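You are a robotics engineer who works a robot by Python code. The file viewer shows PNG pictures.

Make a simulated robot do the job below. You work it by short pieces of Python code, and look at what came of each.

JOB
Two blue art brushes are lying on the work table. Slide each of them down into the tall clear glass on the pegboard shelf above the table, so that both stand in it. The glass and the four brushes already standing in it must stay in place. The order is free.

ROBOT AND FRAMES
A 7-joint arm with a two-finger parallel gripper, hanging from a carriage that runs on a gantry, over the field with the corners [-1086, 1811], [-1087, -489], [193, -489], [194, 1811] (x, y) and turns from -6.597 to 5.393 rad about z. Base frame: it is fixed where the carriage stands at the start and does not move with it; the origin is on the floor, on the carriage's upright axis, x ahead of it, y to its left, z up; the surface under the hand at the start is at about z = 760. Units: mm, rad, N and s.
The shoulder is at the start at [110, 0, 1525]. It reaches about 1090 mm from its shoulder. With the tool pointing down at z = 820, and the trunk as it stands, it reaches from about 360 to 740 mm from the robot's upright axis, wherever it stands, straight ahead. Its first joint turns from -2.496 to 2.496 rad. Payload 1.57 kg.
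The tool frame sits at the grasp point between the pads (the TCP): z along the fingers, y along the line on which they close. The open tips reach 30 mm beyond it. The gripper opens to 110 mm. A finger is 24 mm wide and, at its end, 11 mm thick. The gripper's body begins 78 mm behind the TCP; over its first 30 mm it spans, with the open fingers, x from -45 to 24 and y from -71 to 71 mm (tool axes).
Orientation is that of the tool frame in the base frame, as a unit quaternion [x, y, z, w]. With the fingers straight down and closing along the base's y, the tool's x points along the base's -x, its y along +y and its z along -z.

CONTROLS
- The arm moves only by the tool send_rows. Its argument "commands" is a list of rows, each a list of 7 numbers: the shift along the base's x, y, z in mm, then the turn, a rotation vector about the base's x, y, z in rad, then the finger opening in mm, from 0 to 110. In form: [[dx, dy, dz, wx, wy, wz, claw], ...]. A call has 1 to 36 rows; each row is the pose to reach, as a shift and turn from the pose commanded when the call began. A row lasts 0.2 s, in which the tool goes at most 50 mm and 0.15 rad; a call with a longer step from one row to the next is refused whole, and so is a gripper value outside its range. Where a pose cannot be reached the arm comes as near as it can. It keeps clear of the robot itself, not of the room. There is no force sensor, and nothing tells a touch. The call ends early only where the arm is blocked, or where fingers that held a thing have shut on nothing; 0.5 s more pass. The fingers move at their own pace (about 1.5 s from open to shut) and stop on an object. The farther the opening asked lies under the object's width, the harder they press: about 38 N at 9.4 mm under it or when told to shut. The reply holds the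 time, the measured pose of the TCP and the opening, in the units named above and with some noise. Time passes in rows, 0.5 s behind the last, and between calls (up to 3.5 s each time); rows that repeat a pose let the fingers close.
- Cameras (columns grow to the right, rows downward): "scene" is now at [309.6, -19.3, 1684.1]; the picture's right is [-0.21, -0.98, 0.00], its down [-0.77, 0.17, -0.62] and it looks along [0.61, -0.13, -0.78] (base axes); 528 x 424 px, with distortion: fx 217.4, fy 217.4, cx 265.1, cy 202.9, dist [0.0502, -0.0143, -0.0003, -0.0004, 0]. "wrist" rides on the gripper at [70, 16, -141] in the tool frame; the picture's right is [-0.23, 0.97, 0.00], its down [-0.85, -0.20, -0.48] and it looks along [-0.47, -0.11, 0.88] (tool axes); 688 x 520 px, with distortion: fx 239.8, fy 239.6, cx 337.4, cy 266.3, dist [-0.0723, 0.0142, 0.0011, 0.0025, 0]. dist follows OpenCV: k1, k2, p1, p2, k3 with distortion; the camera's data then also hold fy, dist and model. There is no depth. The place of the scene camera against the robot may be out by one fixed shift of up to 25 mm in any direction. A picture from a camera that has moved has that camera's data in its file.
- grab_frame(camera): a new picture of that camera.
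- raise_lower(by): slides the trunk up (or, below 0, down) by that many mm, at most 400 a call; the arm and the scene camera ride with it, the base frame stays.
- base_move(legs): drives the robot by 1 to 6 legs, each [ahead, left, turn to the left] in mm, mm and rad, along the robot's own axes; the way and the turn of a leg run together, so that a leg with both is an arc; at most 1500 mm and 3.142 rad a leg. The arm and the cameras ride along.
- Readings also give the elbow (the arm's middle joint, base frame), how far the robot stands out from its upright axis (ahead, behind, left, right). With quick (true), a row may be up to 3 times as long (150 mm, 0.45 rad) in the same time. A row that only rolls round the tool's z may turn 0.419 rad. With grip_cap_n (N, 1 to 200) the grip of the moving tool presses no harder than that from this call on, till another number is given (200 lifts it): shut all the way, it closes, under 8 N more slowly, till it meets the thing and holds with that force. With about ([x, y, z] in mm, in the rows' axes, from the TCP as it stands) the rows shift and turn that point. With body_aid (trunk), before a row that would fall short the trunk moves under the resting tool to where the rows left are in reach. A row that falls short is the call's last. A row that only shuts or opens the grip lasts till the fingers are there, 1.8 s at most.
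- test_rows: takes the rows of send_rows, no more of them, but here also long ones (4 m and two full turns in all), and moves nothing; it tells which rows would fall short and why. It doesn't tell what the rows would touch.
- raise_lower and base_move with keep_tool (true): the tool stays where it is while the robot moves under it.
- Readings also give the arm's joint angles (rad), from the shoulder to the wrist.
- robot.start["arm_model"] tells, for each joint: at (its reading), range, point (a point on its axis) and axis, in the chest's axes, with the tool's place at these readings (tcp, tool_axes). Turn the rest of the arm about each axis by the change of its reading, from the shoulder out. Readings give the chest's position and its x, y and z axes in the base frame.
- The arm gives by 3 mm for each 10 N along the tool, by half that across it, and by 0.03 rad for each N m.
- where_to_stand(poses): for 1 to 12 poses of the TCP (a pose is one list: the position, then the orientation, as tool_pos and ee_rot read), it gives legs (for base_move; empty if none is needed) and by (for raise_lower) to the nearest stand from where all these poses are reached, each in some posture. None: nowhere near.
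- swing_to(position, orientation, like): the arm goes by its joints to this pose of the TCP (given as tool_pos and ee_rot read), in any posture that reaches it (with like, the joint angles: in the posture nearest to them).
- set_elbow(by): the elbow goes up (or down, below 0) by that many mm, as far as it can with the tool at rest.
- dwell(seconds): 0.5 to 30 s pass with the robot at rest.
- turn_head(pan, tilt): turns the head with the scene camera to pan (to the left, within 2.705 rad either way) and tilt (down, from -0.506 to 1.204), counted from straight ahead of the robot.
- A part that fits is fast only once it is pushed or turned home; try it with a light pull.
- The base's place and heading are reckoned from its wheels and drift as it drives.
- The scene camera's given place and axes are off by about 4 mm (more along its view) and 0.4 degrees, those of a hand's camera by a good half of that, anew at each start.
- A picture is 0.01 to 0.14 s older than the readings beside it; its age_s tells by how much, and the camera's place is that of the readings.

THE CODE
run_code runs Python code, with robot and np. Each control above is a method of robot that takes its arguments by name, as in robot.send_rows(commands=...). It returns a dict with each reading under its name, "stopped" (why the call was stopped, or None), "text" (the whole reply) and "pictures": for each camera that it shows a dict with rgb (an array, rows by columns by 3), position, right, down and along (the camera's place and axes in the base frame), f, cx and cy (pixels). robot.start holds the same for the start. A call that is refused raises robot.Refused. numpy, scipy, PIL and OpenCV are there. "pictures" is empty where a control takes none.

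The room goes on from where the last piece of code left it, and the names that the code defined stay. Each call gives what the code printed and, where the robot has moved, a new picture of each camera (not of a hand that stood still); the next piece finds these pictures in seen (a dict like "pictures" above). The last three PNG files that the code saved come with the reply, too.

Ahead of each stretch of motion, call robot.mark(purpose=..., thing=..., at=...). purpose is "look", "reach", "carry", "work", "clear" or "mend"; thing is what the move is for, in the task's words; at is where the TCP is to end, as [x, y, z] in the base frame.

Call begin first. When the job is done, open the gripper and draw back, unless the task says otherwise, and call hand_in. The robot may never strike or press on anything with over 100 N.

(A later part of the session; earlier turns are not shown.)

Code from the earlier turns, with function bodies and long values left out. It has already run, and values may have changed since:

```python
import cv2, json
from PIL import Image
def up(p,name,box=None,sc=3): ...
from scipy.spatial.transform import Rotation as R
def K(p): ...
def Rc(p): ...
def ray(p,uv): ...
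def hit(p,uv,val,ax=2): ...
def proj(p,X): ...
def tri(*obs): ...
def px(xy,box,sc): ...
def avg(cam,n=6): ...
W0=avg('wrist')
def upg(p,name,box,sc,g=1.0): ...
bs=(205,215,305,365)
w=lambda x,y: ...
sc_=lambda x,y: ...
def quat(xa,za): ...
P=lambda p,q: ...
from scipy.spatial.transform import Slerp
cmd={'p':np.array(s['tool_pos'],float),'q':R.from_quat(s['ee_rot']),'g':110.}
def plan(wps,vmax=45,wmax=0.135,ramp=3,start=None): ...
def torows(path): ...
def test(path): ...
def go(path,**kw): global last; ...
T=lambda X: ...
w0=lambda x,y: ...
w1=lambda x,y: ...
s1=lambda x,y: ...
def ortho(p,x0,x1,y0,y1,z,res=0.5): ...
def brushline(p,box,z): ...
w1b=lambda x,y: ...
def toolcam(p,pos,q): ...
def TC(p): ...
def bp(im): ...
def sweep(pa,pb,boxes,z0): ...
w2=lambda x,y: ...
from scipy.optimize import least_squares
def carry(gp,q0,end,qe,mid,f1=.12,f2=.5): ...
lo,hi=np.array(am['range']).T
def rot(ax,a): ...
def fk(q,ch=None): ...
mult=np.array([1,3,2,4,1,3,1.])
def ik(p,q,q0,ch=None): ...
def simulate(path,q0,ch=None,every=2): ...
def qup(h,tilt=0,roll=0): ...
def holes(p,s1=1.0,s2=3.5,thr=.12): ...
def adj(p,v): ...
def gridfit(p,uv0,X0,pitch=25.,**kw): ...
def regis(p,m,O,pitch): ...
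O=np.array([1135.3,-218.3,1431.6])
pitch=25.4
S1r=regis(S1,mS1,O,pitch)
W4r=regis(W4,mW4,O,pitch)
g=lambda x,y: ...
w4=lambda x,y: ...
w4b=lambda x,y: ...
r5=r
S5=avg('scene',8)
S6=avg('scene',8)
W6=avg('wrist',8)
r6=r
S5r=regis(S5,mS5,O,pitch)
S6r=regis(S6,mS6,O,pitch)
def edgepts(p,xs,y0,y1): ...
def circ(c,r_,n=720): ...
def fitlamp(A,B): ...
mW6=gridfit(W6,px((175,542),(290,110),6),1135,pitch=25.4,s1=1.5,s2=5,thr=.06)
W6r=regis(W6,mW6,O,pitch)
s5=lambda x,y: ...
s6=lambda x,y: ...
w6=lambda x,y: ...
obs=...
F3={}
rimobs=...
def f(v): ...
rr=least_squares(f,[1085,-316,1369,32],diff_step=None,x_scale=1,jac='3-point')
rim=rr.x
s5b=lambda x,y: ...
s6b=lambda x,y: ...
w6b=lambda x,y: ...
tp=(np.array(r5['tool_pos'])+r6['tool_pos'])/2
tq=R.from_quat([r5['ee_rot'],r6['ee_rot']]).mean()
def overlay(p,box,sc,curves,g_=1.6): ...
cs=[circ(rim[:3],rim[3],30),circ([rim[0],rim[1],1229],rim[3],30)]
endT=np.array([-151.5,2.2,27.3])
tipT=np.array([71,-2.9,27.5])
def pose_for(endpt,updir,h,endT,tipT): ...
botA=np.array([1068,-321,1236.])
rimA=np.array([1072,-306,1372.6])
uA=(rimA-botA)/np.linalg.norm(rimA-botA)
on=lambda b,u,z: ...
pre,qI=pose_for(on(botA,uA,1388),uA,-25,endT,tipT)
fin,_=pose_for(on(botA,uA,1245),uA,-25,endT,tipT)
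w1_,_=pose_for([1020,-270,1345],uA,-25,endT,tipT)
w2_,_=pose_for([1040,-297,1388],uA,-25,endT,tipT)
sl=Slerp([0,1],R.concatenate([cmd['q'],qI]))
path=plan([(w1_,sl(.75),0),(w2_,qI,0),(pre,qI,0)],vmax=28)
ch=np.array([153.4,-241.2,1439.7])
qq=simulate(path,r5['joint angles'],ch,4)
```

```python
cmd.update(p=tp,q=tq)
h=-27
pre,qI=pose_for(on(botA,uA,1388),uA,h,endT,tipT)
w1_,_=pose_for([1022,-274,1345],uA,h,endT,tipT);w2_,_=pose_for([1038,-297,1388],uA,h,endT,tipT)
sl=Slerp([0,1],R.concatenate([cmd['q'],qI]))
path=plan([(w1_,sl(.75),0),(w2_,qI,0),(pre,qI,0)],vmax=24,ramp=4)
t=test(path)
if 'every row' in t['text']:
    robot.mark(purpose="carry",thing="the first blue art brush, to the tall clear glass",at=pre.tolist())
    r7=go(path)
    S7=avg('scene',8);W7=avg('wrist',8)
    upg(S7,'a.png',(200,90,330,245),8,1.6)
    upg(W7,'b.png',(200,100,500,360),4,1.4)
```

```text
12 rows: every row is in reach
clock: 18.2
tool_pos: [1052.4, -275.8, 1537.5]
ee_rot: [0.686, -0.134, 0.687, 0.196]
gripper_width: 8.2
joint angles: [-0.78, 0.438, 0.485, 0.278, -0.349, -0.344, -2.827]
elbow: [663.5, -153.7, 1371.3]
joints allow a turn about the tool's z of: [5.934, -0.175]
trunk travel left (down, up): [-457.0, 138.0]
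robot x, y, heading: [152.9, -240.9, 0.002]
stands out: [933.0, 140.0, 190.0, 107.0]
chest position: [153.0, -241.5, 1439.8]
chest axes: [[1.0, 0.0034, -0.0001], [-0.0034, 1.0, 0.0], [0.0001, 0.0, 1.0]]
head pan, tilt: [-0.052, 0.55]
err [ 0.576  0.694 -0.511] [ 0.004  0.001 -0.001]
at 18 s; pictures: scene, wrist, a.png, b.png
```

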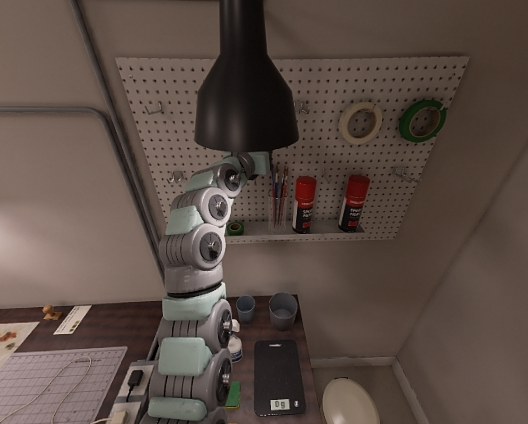

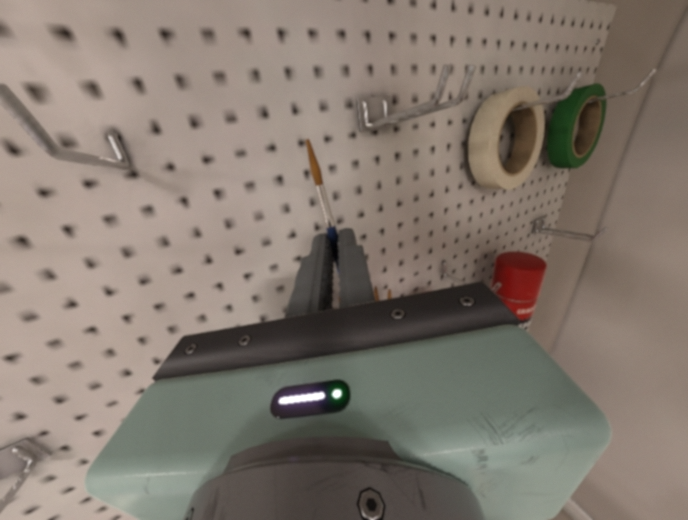

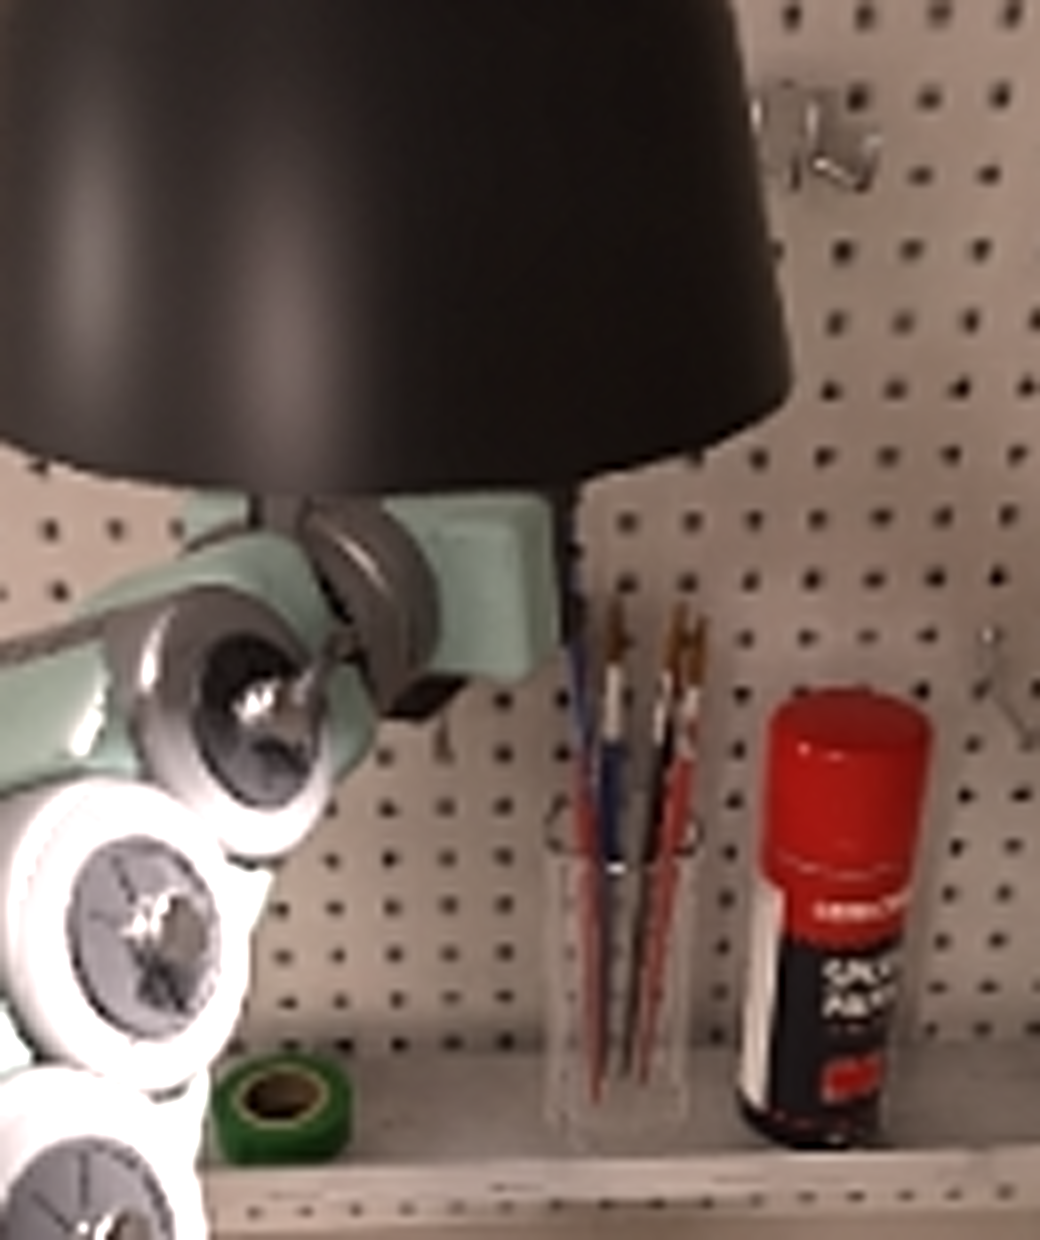

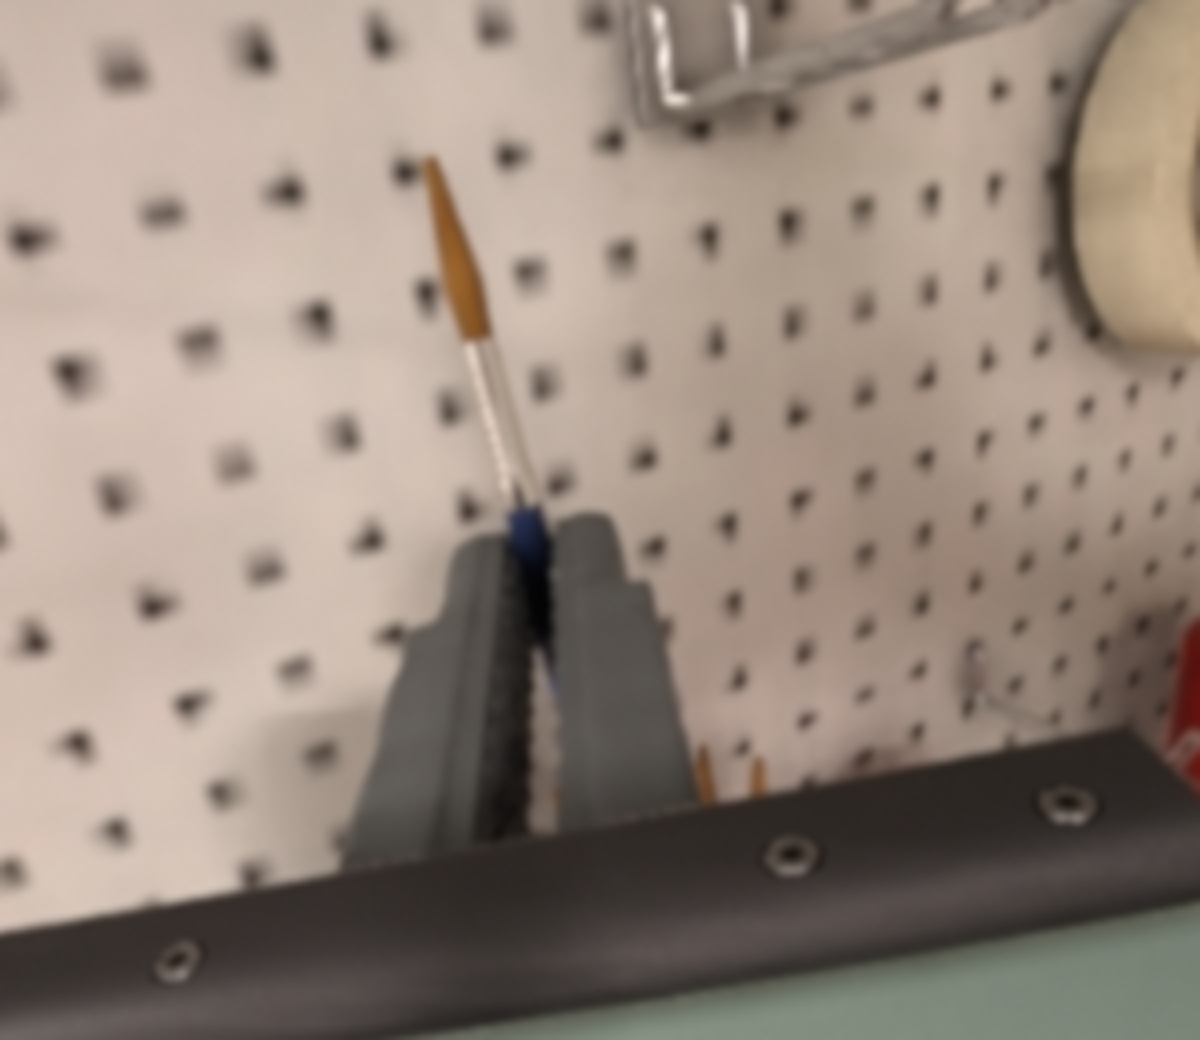

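```python
def autoreg(p,v0=np.zeros(6),**kw):
    H=holes(p,**kw);ij=np.array([(i,j) for i in range(-21,11) for j in range(-10,12)]);G=O+np.c_[np.zeros(len(ij)),ij*pitch]
    c=(G-p['position'])@Rc(p);ok=(c[:,2]>50)&(np.hypot(c[:,0],c[:,1])/c[:,2]<1.6);G=G[ok];v=np.array(v0,float)
    for th in (5,3,2,1.3):
        D=np.linalg.norm(proj(adj(p,v),G)[:,None]-H[None],axis=2);k=D.argmin(1);ok=D.min(1)<th
        r=least_squares(lambda v:(proj(adj(p,v),G[ok])-H[k[ok]]).ravel(),v,loss='soft_l1',f_scale=.4);v=r.x
    print('autoreg n',ok.sum(),'rms',np.sqrt(np.mean(r.fun**2)).round(2),v[:3],np.degrees(v[3:]));return adj(p,v)
vS=np.r_[S6r['position']-S6['position'],(R.from_matrix(Rc(S6r))*R.from_matrix(Rc(S6)).inv()).as_rotvec()]
vW=np.r_[-1.2,.5,-2.6,np.radians([.05,.13,0])]
W7r=autoreg(W7,vW,s1=1.8,s2=6,thr=.06);S7r=autoreg(S7,vS,s1=.8,s2=2.5,thr=.06)
def viaCam(Wr,Xt): return Wr['position']+Rc(Wr)@((tp+tq.apply(Xt)-W6r['position'])@Rc(W6r))
e7=viaCam(W7r,endT);t7=viaCam(W7r,tipT);print('end',e7,'want',on(botA,uA,1388),'dir',(t7-e7)/222.5,uA)
Image.fromarray(np.hstack([overlay(S7r,(255,145,303,215),16,[np.linspace(e7,t7,10)]),overlay(S7r,(255,145,303,215),16,[])])).save('a.png')
```

```text
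autoreg n 220 rms 0.38 [-0.106  1.112 -2.146] [ 0.276  0.268 -0.109]
autoreg n 378 rms 0.18 [-22.254  -4.266  -2.713] [0.088 0.118 0.335]
end [1073.062 -302.957 1388.464] want [1072.451 -304.309 1388.   ] dir [0.03  0.104 0.994] [0.029 0.109 0.994]
at 18 s; pictures: a.png
```

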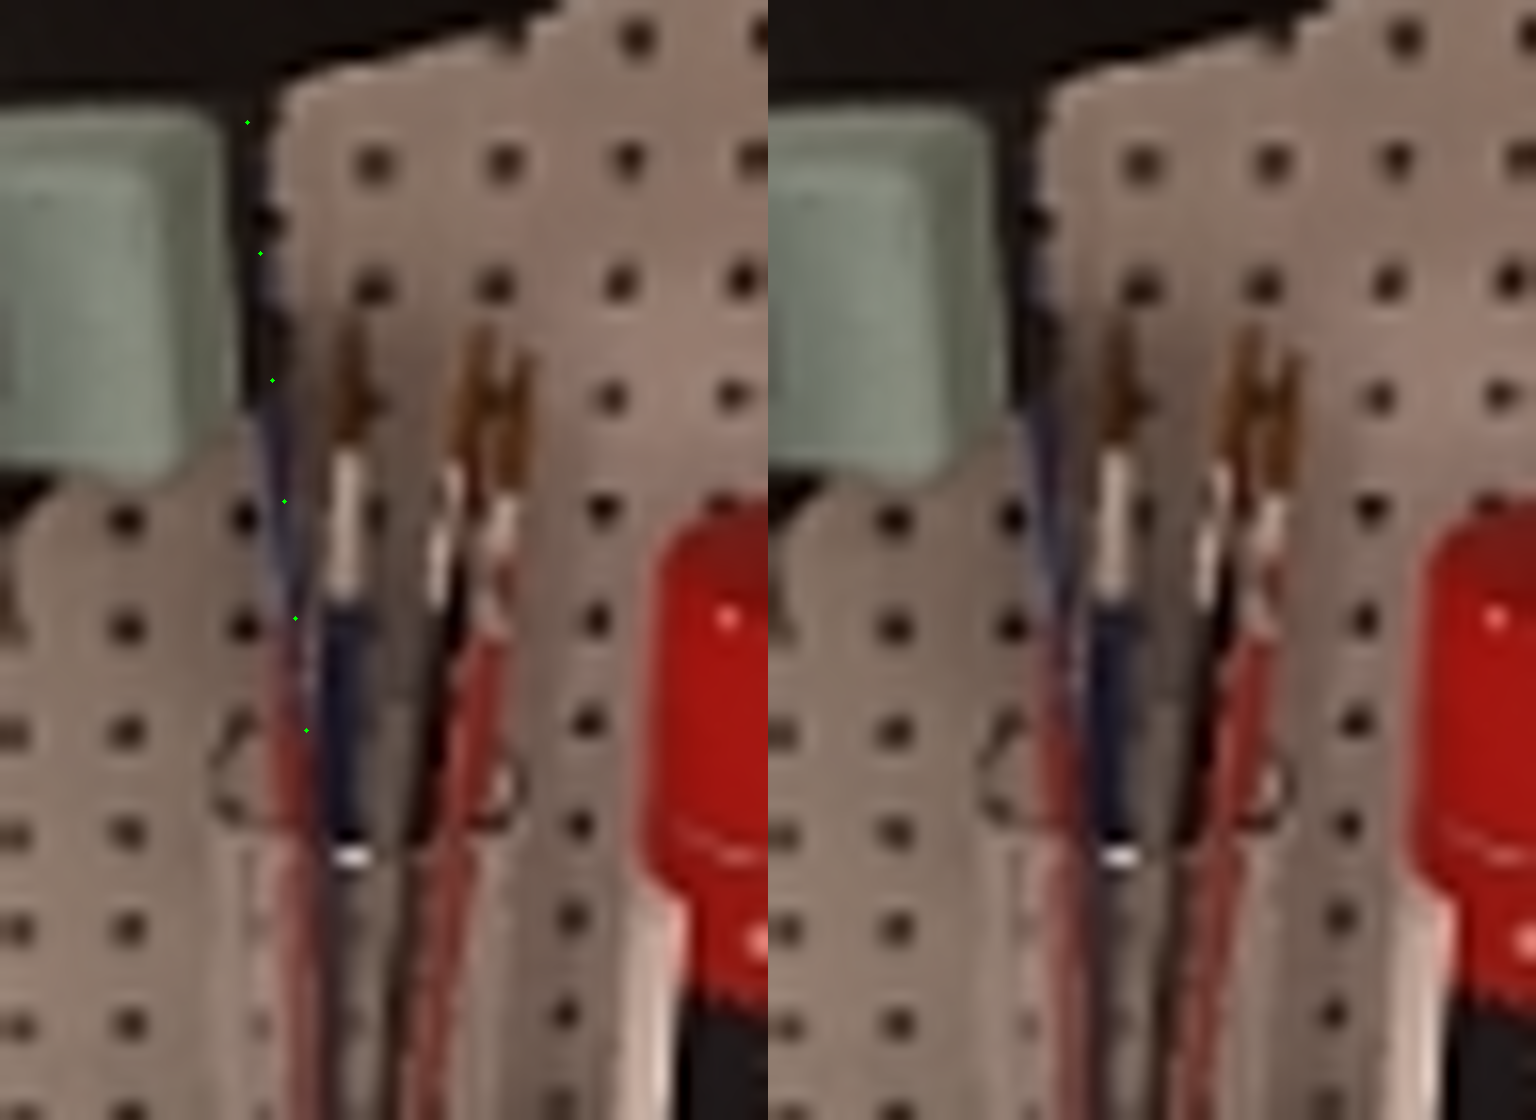

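```python
fin,_=pose_for(on(botA,uA,1245),uA,h,endT,tipT)
path=plan([(fin,qI,0)],vmax=15)
t=test(path)
if 'every row' in t['text']:
    robot.mark(purpose="carry",thing="the first blue art brush, down into the tall clear glass",at=fin.tolist())
    r8=go(path)
    S8=avg('scene',8);W8=avg('wrist',8)
    upg(S8,'a.png',(220,145,325,245),11,1.6)
    upg(W8,'b.png',(240,110,470,330),5,1.4)
```

```text
12 rows: every row is in reach
clock: 21.1
tool_pos: [1048.0, -291.6, 1395.5]
ee_rot: [0.685, -0.133, 0.688, 0.198]
gripper_width: 8.2
joint angles: [-0.681, 0.288, 0.508, 0.332, -0.276, -0.349, -2.492]
elbow: [637.8, -212.4, 1256.7]
joints allow a turn about the tool's z of: [5.76, -0.524]
trunk travel left (down, up): [-457.0, 138.0]
robot x, y, heading: [152.9, -240.9, 0.002]
stands out: [928.0, 140.0, 154.0, 107.0]
chest position: [153.1, -241.5, 1439.8]
chest axes: [[1.0, 0.0034, 0.0], [-0.0034, 1.0, 0.0], [0.0, 0.0, 1.0]]
head pan, tilt: [-0.052, 0.55]
err [0.363 0.597 0.489] [-0.001 -0.001 -0.002]
at 21 s; pictures: scene, wrist, a.png, b.png
```

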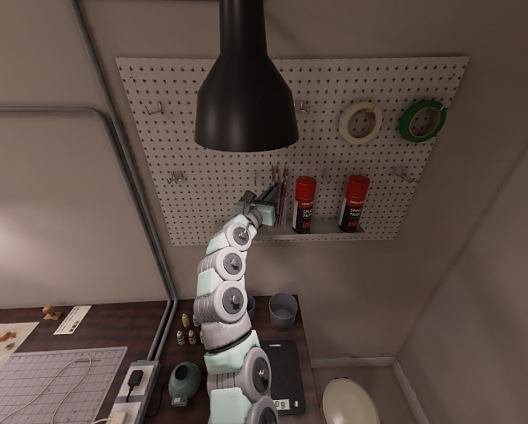

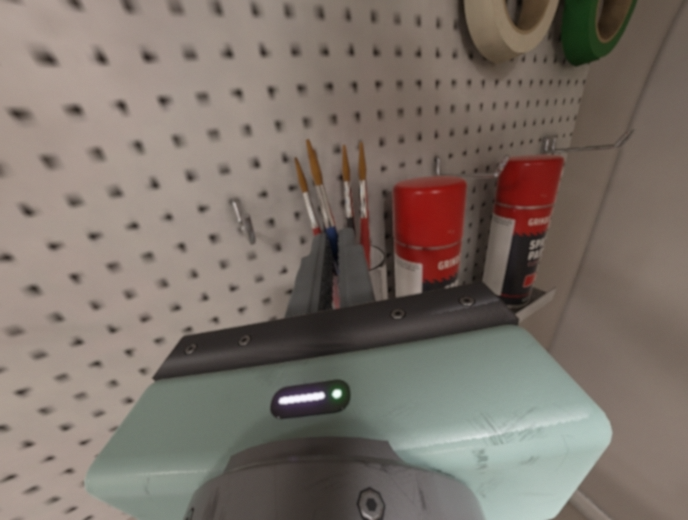

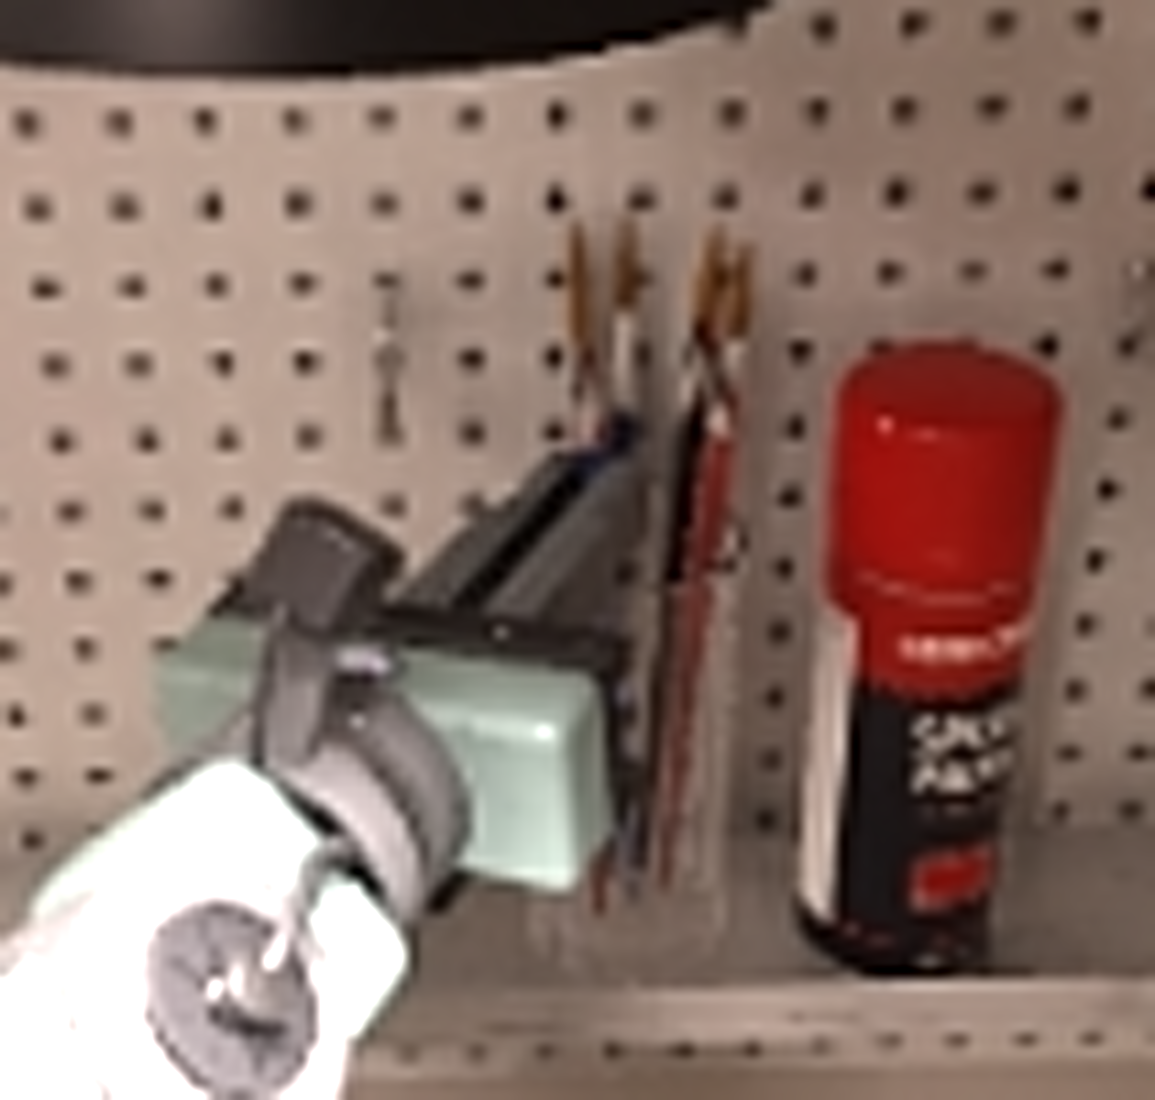

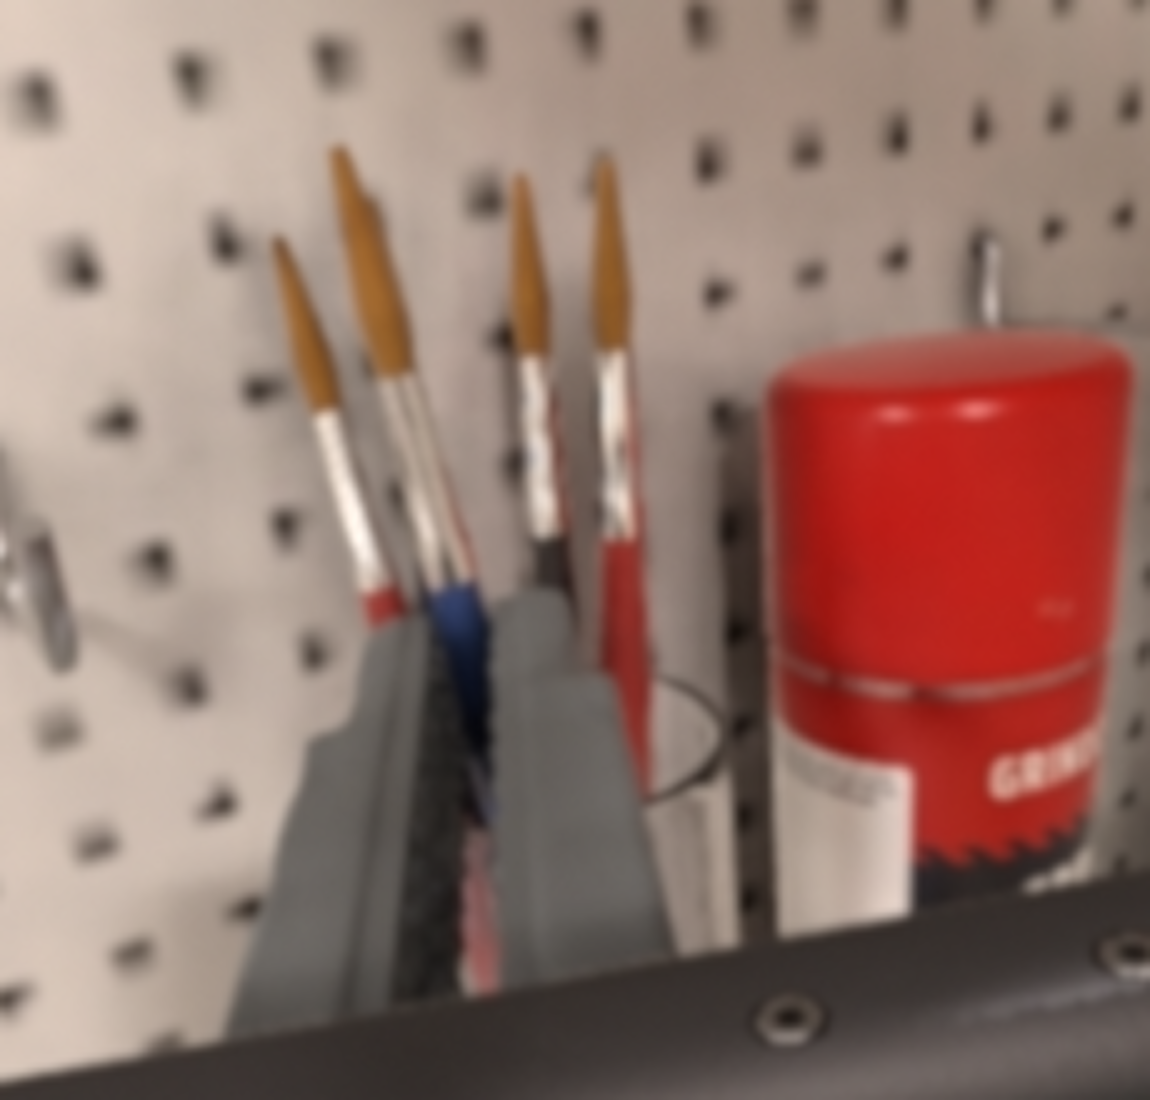

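```python
back=fin-qI.apply([0,0,100])+[0,0,6]
path=[(fin,qI,22),(fin,qI,22)]+plan([(back,qI,22)],vmax=28,start=dict(p=fin,q=qI,g=22))
t=test(path)
if 'every row' in t['text']:
    robot.mark(purpose="clear",thing="the first blue art brush",at=back.tolist())
    r9=go(path)
    S9=avg('scene',8);W9=avg('wrist',8)
    upg(S9,'a.png',(220,145,325,245),11,1.6)
    upg(W9,'b.png',(240,110,470,330),5,1.4)
```

```text
8 rows: every row is in reach
clock: 23.7
tool_pos: [957.3, -247.8, 1397.3]
ee_rot: [0.685, -0.134, 0.688, 0.198]
gripper_width: 22.4
joint angles: [-0.578, 0.216, 0.508, 0.485, -0.222, -0.503, -2.456]
elbow: [597.9, -229.6, 1237.6]
joints allow a turn about the tool's z of: [6.109, -0.524]
trunk travel left (down, up): [-457.0, 138.0]
robot x, y, heading: [152.9, -240.9, 0.002]
stands out: [842.0, 140.0, 173.0, 105.0]
chest position: [153.4, -241.9, 1437.9]
chest axes: [[1.0, 0.0034, 0.0], [-0.0034, 1.0, 0.0], [0.0, 0.0, 1.0]]
head pan, tilt: [-0.052, 0.55]
err [-1.185 -0.836 -1.264] [ 0.    -0.001 -0.004]
at 24 s; pictures: scene, wrist, a.png, b.png
```

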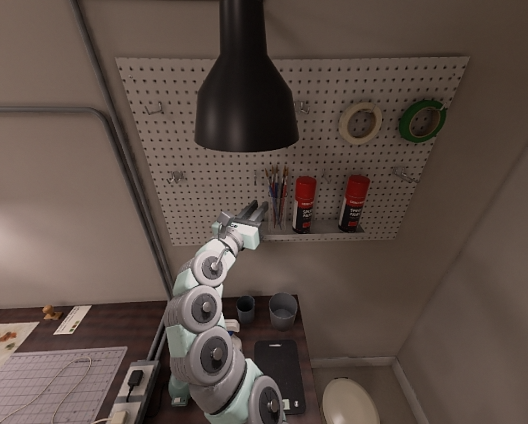

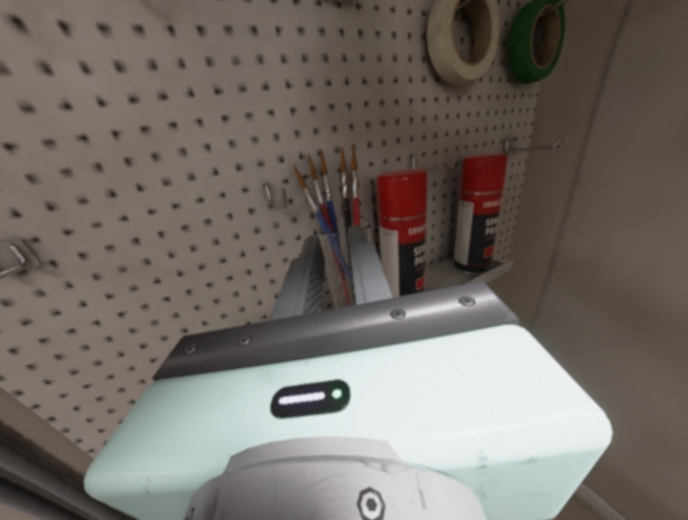

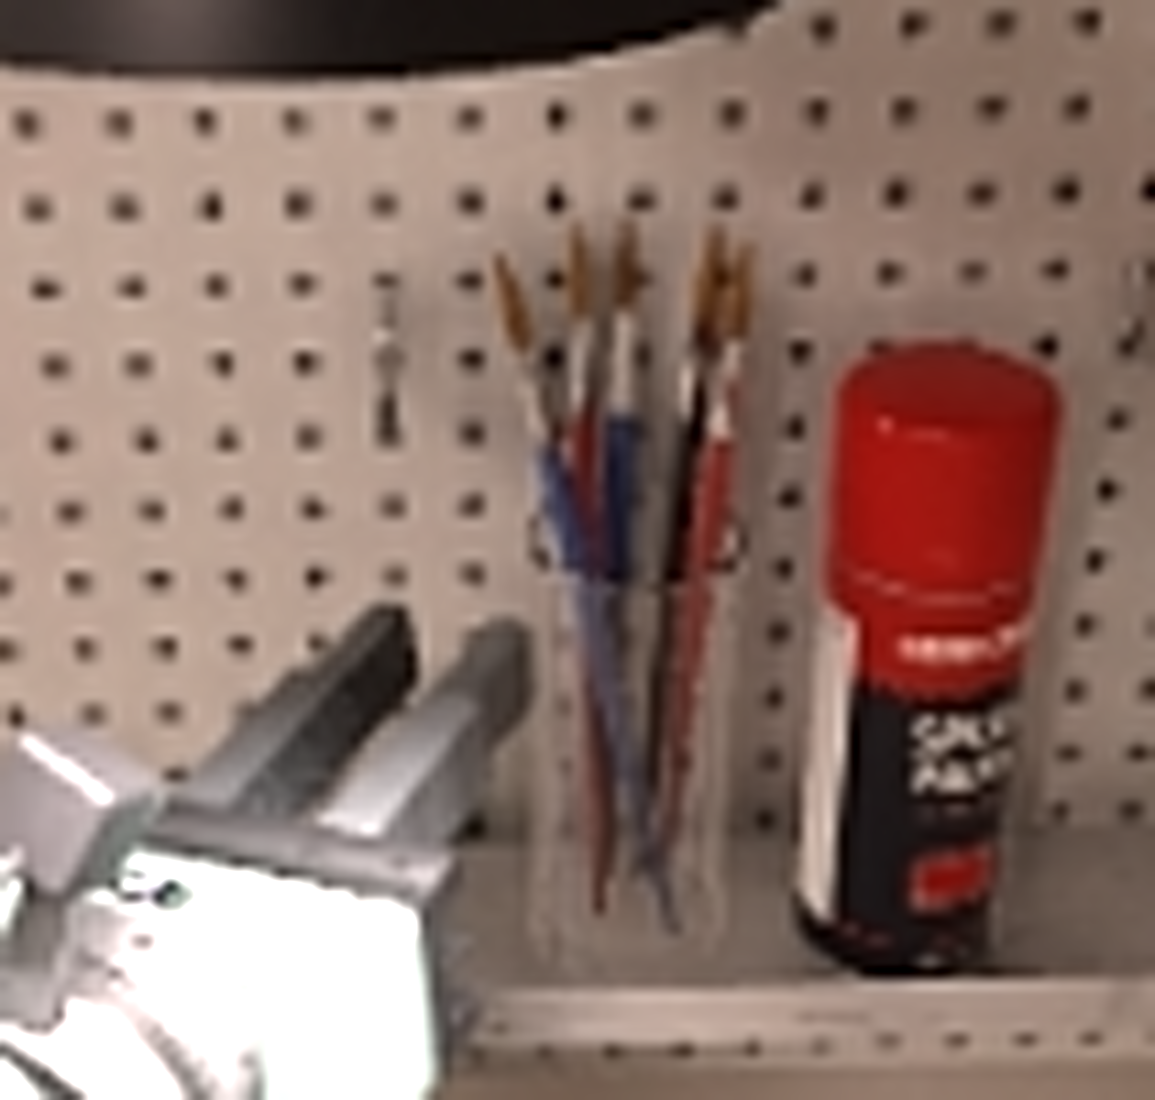

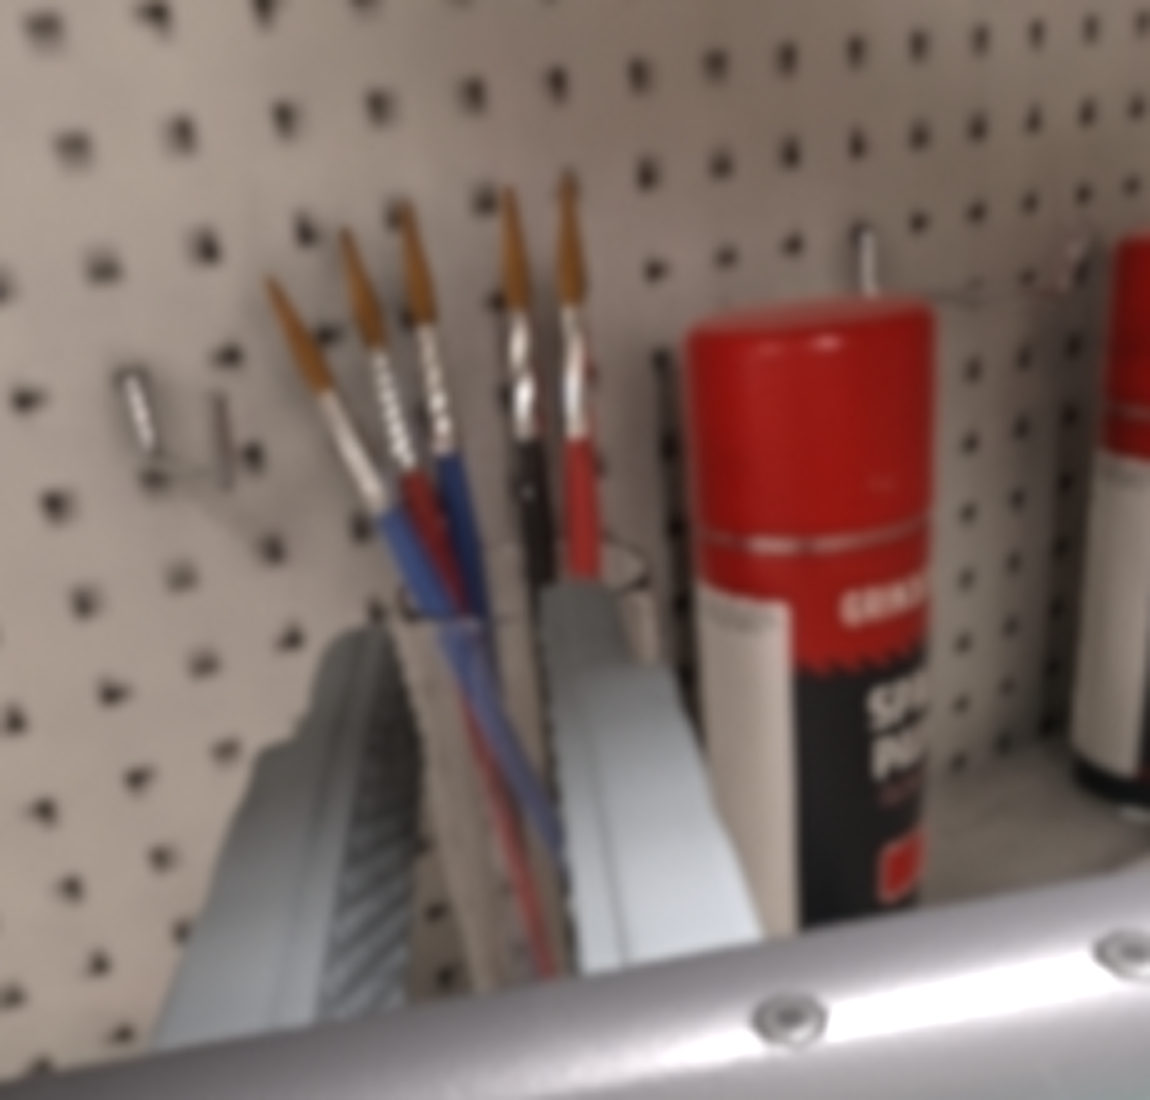

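```python
W9r=autoreg(W9,vW,s1=1.5,s2=5,thr=.06);S9r=autoreg(S9,vS,s1=.8,s2=2.5,thr=.06)
s9=lambda x,y:(S9r,px((x,y),(220,145),11));w9=lambda x,y:(W9r,px((x,y),(240,110),5))
F3['tipA']=tri(s9(498,252),w9(270,277))[0];F3['ferA']=tri(s9(547,452),w9(388,512))[0];F3['endA']=hit(*s9(676,935),1236)
print(F3['tipA'],F3['ferA'],F3['endA'])
sr=lambda x,y:(S1r,px((x,y),bs,9))
for n,a,b in [('B end',w(943,602),sr(224,446)),('B ferr',w(380,741),sr(545,368)),('blue lid',w(820,315),sr(432,506)),('jar',w(430,440),sr(644,421)),('sponge fl',w(520,862),sr(473,285)),('mixer top',w(950,1100),sr(248,146)),('nozzle',(W0,(598,349)),(S1r,px((480,260),(130,130),4)))]:
    print(n,tri(a,b))
qB=quat([0.037,-1,0],[0,0,-1]);hB=np.array([701.5,-99,885.])
qj0=np.array(r9['joint angles']);top=hB+[0,0,60]
qj2,e=ik(top,qB,np.array([-.7,.15,.45,.5,.8,-.58,-1.]),ch);print(qj2,e)
sl=Slerp([0,1],R.concatenate([qI,qB]))
path=plan([([850,-200,1230],sl(.42),26),([725,-115,1000],sl(.9),30),(hB,qB,30)],vmax=47,wmax=.14)
for p,q,g_ in path[::2]: print(p.round(),q.apply([0,0,1]))
simulate(path,qj0,ch,3)
test(path+[(np.array([701.5,-99,790.]),qB,26)]);
```

```text
autoreg n 274 rms 0.34 [-1.22  -0.297 -2.319] [ 0.163  0.164 -0.087]
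autoreg n 451 rms 0.15 [-22.261  -4.16   -2.858] [0.086 0.104 0.322]
[1114.876 -276.848 1449.147] [1099.606 -290.307 1392.015] [1063.994 -330.995 1236.   ]
B end (array([698.333,  56.408, 754.777]), [1.1, 1.1])
B ferr (array([ 704.966, -107.526,  753.567]), [1.9, 1.9])
blue lid (array([625.036, -38.193, 810.868]), [1.6, 1.6])
jar (array([ 633.866, -139.058,  835.619]), [2.0, 2.0])
sponge fl (array([743.721, -78.622, 779.709]), [2.8, 2.8])
mixer top (array([821.852,  22.301, 826.705]), [0.8, 0.8])
nozzle (array([896.737, -79.419, 972.329]), [0.7, 0.7])
[-0.626  0.126  0.569  0.455  1.243 -0.681 -0.729] 0.06056102785242217
[ 952. -245. 1390.] [ 0.882 -0.472 -0.01 ]
[ 921. -233. 1344.] [ 0.817 -0.546 -0.185]
[ 884. -217. 1285.] [ 0.709 -0.583 -0.397]
[ 846. -198. 1224.] [ 0.574 -0.562 -0.596]
[ 805. -172. 1159.] [ 0.423 -0.483 -0.767]
[ 764. -143. 1091.] [ 0.268 -0.352 -0.897]
[ 730. -119. 1017.] [ 0.119 -0.18  -0.976]
[ 709. -104.  930.] [ 0.032 -0.053 -0.998]
[702. -99. 885.] [ 0. -0. -1.]
1 [ 952. -245. 1390.] [-0.581  0.217  0.484  0.491 -0.256 -0.522 -2.46 ] 0.0
4 [ 902. -226. 1315.] [-0.658  0.221  0.397  0.512 -0.415 -0.663 -2.382] 0.0
7 [ 846. -198. 1224.] [-0.549  0.251 -0.029  0.498 -1.143 -0.681 -2.495] 0.0
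10 [ 784. -158. 1126.] [-0.345  0.237 -0.37   0.477 -1.503 -0.681 -2.284] 0.0
13 [ 730. -119. 1017.] [-0.125  0.175 -0.554  0.462 -1.452 -0.681 -1.998] 0.0
16 [ 704. -100.  900.] [ 0.016  0.106 -0.518  0.437 -1.11  -0.653 -1.805] 0.0
17 [702. -99. 885.] [ 0.039  0.099 -0.507  0.429 -1.059 -0.647 -1.781] 0.0
18 rows: every row is in reach
at 24 s; pictures: scene, wrist
```

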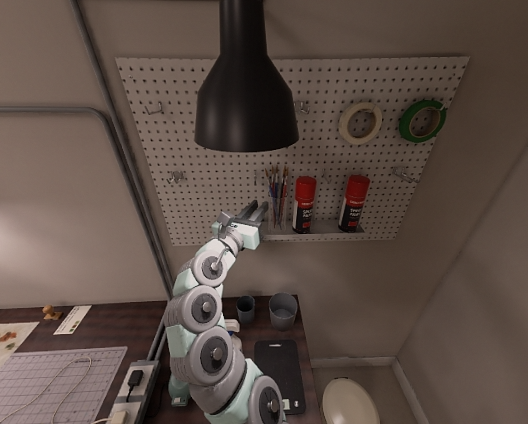

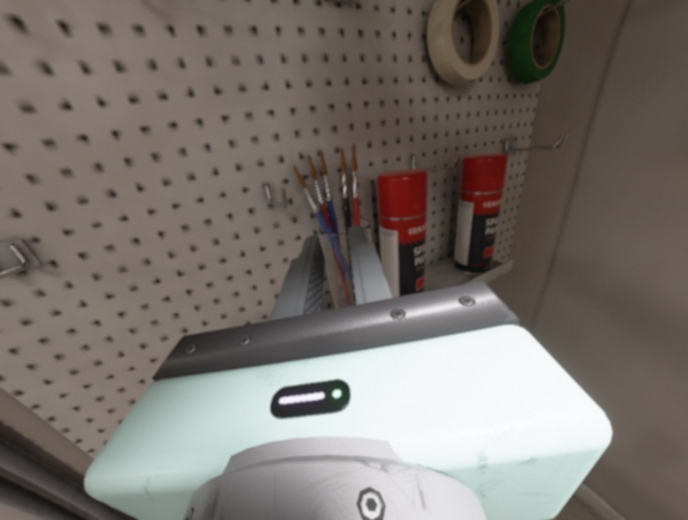

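```python
hB=np.array([701.5,-98,880.])
qj2,e=ik(hB+[3,0,35],qB,np.array([-.7,.1,.52,.45,1.,-.62,-.8]),ch);print(qj2,e)
wps=[]
for t in (.2,.4,.6,.8):
    a=fk(qj0+(qj2-qj0)*t+np.sin(np.pi*t)*np.array([0.05,-.02,0,.035,0,-.02,0]),ch);wps.append((a[0],R.from_matrix(a[1]),22+8*t))
wps+=[(hB+[3,0,35],qB,30),(hB,qB,30)]
path=plan(wps,vmax=47,wmax=.14)
hand=np.array([[x,y,z] for x in(-45,24) for y in(-80,0,80) for z in(-78,-130)]+[[0,y,z] for y in(-32,32) for z in(30,-20)]+[[97,18,-160]])
bott=np.array([[900,y,z] for y in(-75,-110,-145,-185) for z in(985,950)])
for p,q,g_ in path[::2]: print(p.round(),q.apply([0,0,1]),'bottle',np.linalg.norm((p+q.apply(hand))[:,None]-bott[None],axis=2).min().round())
simulate(path,qj0,ch,3)
test(path+[(np.array([701.5,-99,790.]),qB,26)]);
```

```text
[-0.636  0.115  0.522  0.443  1.118 -0.671 -0.779] 0.01648517162834585
[ 958. -244. 1385.] [ 0.894 -0.448 -0.01 ] bottle 351.0
[ 958. -228. 1314.] [ 0.898 -0.403 -0.178] bottle 300.0
[ 951. -207. 1230.] [ 0.862 -0.339 -0.376] bottle 229.0
[ 924. -186. 1148.] [ 0.783 -0.265 -0.563] bottle 142.0
[ 886. -167. 1074.] [ 0.651 -0.217 -0.727] bottle 57.0
[ 842. -148. 1012.] [ 0.491 -0.161 -0.856] bottle 24.0
[ 791. -129.  963.] [ 0.311 -0.095 -0.946] bottle 72.0
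[ 728. -105.  937.] [ 0.117 -0.046 -0.992] bottle 107.0
[702. -98. 895.] [ 0.  0. -1.] bottle 118.0
1 [ 958. -244. 1385.] [-0.565  0.215  0.479  0.489 -0.234 -0.509 -2.45 ] 0.0
4 [ 957. -218. 1273.] [-0.494  0.194  0.373  0.506 -0.161 -0.549 -2.276] 0.0
7 [ 924. -186. 1148.] [-0.447  0.168  0.277  0.517 -0.085 -0.605 -2.056] 0.0
10 [ 865. -157. 1041.] [-0.41   0.146  0.185  0.52  -0.039 -0.668 -1.825] 0.0
13 [ 791. -129.  963.] [-0.244  0.139 -0.217  0.499 -0.683 -0.681 -1.956] 0.0
16 [706. -98. 920.] [-0.05   0.119 -0.488  0.458 -1.083 -0.681 -1.824] 0.0
18 [701. -98. 880.] [ 0.013  0.1   -0.477  0.433 -1.001 -0.654 -1.762] 0.0
19 rows: every row is in reach
at 24 s; pictures: scene, wrist
```

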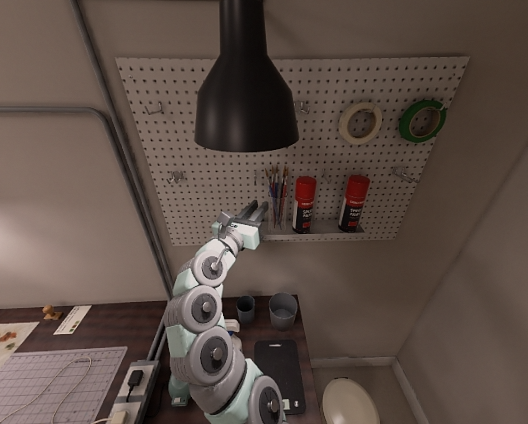

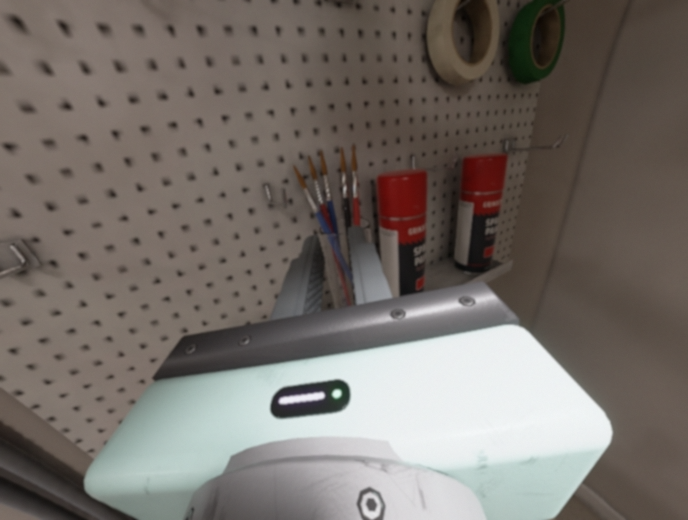

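```python
def ik(p,q,q0,ch=None):
    wj=mult*np.array([1,1,5,1,1,1,1])
    def f(x):
        a=fk(x,ch);return np.r_[a[0]-p,300*(R.from_matrix(a[1])*q.inv()).as_rotvec(),3*(x-q0)*wj]
    r=least_squares(f,np.clip(q0,lo+1e-4,hi-1e-4),bounds=(lo,hi));return r.x,np.linalg.norm(r.fun[:6])
def optpath(qa,qb,body,obst,clear,n=13,mg=.03):
    ts=np.linspace(0,1,n)
    def J(v): return qa+(qb-qa)*ts[:,None]+np.sin(np.pi*ts)[:,None]*v[:7]+np.sin(2*np.pi*ts)[:,None]*v[7:]
    def f(v):
        Q=J(v);F=[fk(x,ch) for x in Q];Pp=np.array([a[0] for a in F]);Rr=R.from_matrix([a[1] for a in F])
        cl=np.array([np.linalg.norm((a[0]+body@a[1].T)[:,None]-obst[None],axis=2).min() for a in F])
        return np.r_[np.diff(Pp,axis=0).ravel()/47,(Rr[1:]*Rr[:-1].inv()).as_rotvec().ravel()/.14,(np.diff(Q,axis=0)*mult).ravel()/.25,(Q[:,2]-.52)*40,
          np.maximum(0,clear-cl)/4,np.maximum(0,lo+mg-Q[1:-1]).ravel()*200,np.maximum(0,Q[1:-1]-hi+mg).ravel()*200]
    r=least_squares(f,np.zeros(14));return J(r.x)
qj2,e=ik(hB,qB,np.array([-.7,.1,.52,.45,1.,-.62,-.8]),ch);print(qj2,e)
Q=optpath(qj0,qj2,hand,bott,85)
wps=[(fk(x,ch)[0],R.from_matrix(fk(x,ch)[1]),22+8*i/12) for i,x in enumerate(Q)][1:-1]+[(hB,qB,30)]
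path=plan(wps,vmax=47,wmax=.14)
for p,q,g_ in path: print(p.round(),q.apply([0,0,1]),'bottle',np.linalg.norm((p+q.apply(hand))[:,None]-bott[None],axis=2).min().round())
simulate(path,qj0,ch,3)
test(path+[(np.array([701.5,-99,790.]),qB,26)]);
```

```text
[-0.693  0.095  0.518  0.422  1.07  -0.638 -0.807] 0.008304246154522863
[ 958. -243. 1385.] [ 0.895 -0.447 -0.012] bottle 351.0
[ 956. -233. 1357.] [ 0.898 -0.431 -0.084] bottle 334.0
[ 950. -215. 1317.] [ 0.896 -0.402 -0.188] bottle 303.0
[ 942. -195. 1278.] [ 0.885 -0.367 -0.286] bottle 275.0
[ 930. -173. 1241.] [ 0.867 -0.326 -0.377] bottle 244.0
[ 916. -150. 1205.] [ 0.841 -0.282 -0.461] bottle 201.0
[ 899. -126. 1172.] [ 0.807 -0.237 -0.54 ] bottle 163.0
[ 880. -102. 1139.] [ 0.766 -0.189 -0.615] bottle 126.0
[ 858.  -80. 1106.] [ 0.714 -0.143 -0.686] bottle 97.0
[ 835.  -62. 1073.] [ 0.647 -0.104 -0.755] bottle 84.0
[ 811.  -49. 1041.] [ 0.569 -0.073 -0.819] bottle 81.0
[ 790.  -46. 1011.] [ 0.487 -0.051 -0.872] bottle 88.0
[772. -46. 984.] [ 0.402 -0.037 -0.915] bottle 103.0
[755. -51. 959.] [ 0.318 -0.033 -0.947] bottle 114.0
[741. -61. 937.] [ 0.235 -0.027 -0.972] bottle 109.0
[728. -73. 916.] [ 0.154 -0.021 -0.988] bottle 104.0
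[714. -85. 897.] [ 0.076 -0.014 -0.997] bottle 110.0
[706. -94. 886.] [ 0.025 -0.006 -1.   ] bottle 116.0
[702. -98. 880.] [-0.  0. -1.] bottle 118.0
1 [ 958. -243. 1385.] [-0.582  0.213  0.507  0.487 -0.196 -0.512 -2.425] 0.0
4 [ 942. -195. 1278.] [-0.599  0.187  0.501  0.511  0.008 -0.582 -2.177] 0.0
7 [ 899. -126. 1172.] [-0.634  0.162  0.494  0.53   0.246 -0.635 -1.872] 0.0
10 [ 835.  -62. 1073.] [-0.674  0.14   0.486  0.535  0.506 -0.66  -1.522] 0.0
13 [772. -46. 984.] [-0.681  0.122  0.478  0.51   0.745 -0.663 -1.194] 0.0
16 [728. -73. 916.] [-0.661  0.109  0.472  0.467  0.903 -0.659 -0.956] 0.0
19 [702. -98. 880.] [-0.637  0.101  0.469  0.435  0.989 -0.657 -0.825] 0.0
20 rows: every row is in reach
at 24 s; pictures: scene, wrist
```

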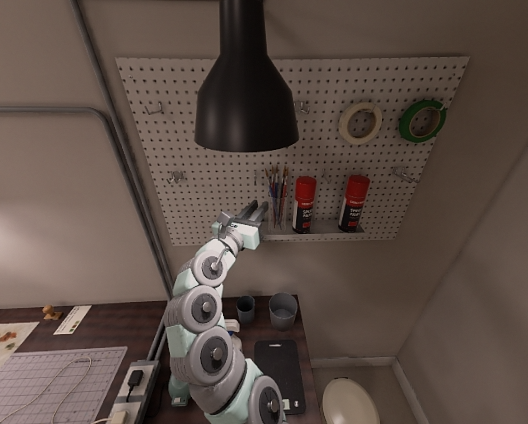

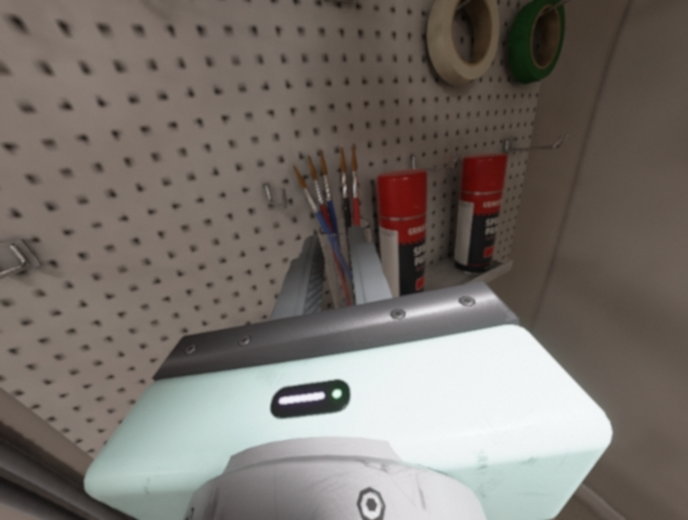

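```python
robot.mark(purpose="reach",thing="the second blue art brush",at=[701.5,-99,790.5])
r10=go(path)
S10=avg('scene');W10=avg('wrist')
upg(W10,'a.png',(120,40,560,340),3.5,1.4)
upg(S10,'b.png',(255,158,303,238),16,1.7)
```

```text
clock: 28.0
tool_pos: [700.0, -96.9, 879.9]
ee_rot: [0.72, -0.694, 0.0, -0.001]
gripper_width: 28.2
joint angles: [0.049, 0.096, -0.51, 0.428, -1.059, -0.644, -1.778]
elbow: [488.6, -62.1, 1138.9]
joints allow a turn about the tool's z of: [4.712, -1.222]
trunk travel left (down, up): [-457.0, 138.0]
robot x, y, heading: [152.9, -240.9, 0.002]
stands out: [607.0, 140.0, 251.0, 100.0]
chest position: [153.1, -241.1, 1438.8]
chest axes: [[1.0, 0.0034, 0.0], [-0.0034, 1.0, 0.0], [0.0, 0.0, 1.0]]
head pan, tilt: [-0.052, 0.55]
err [-1.5  1.1 -0.1] [ 0.001 -0.001 -0.   ]
at 28 s; pictures: scene, wrist, a.png, b.png
```

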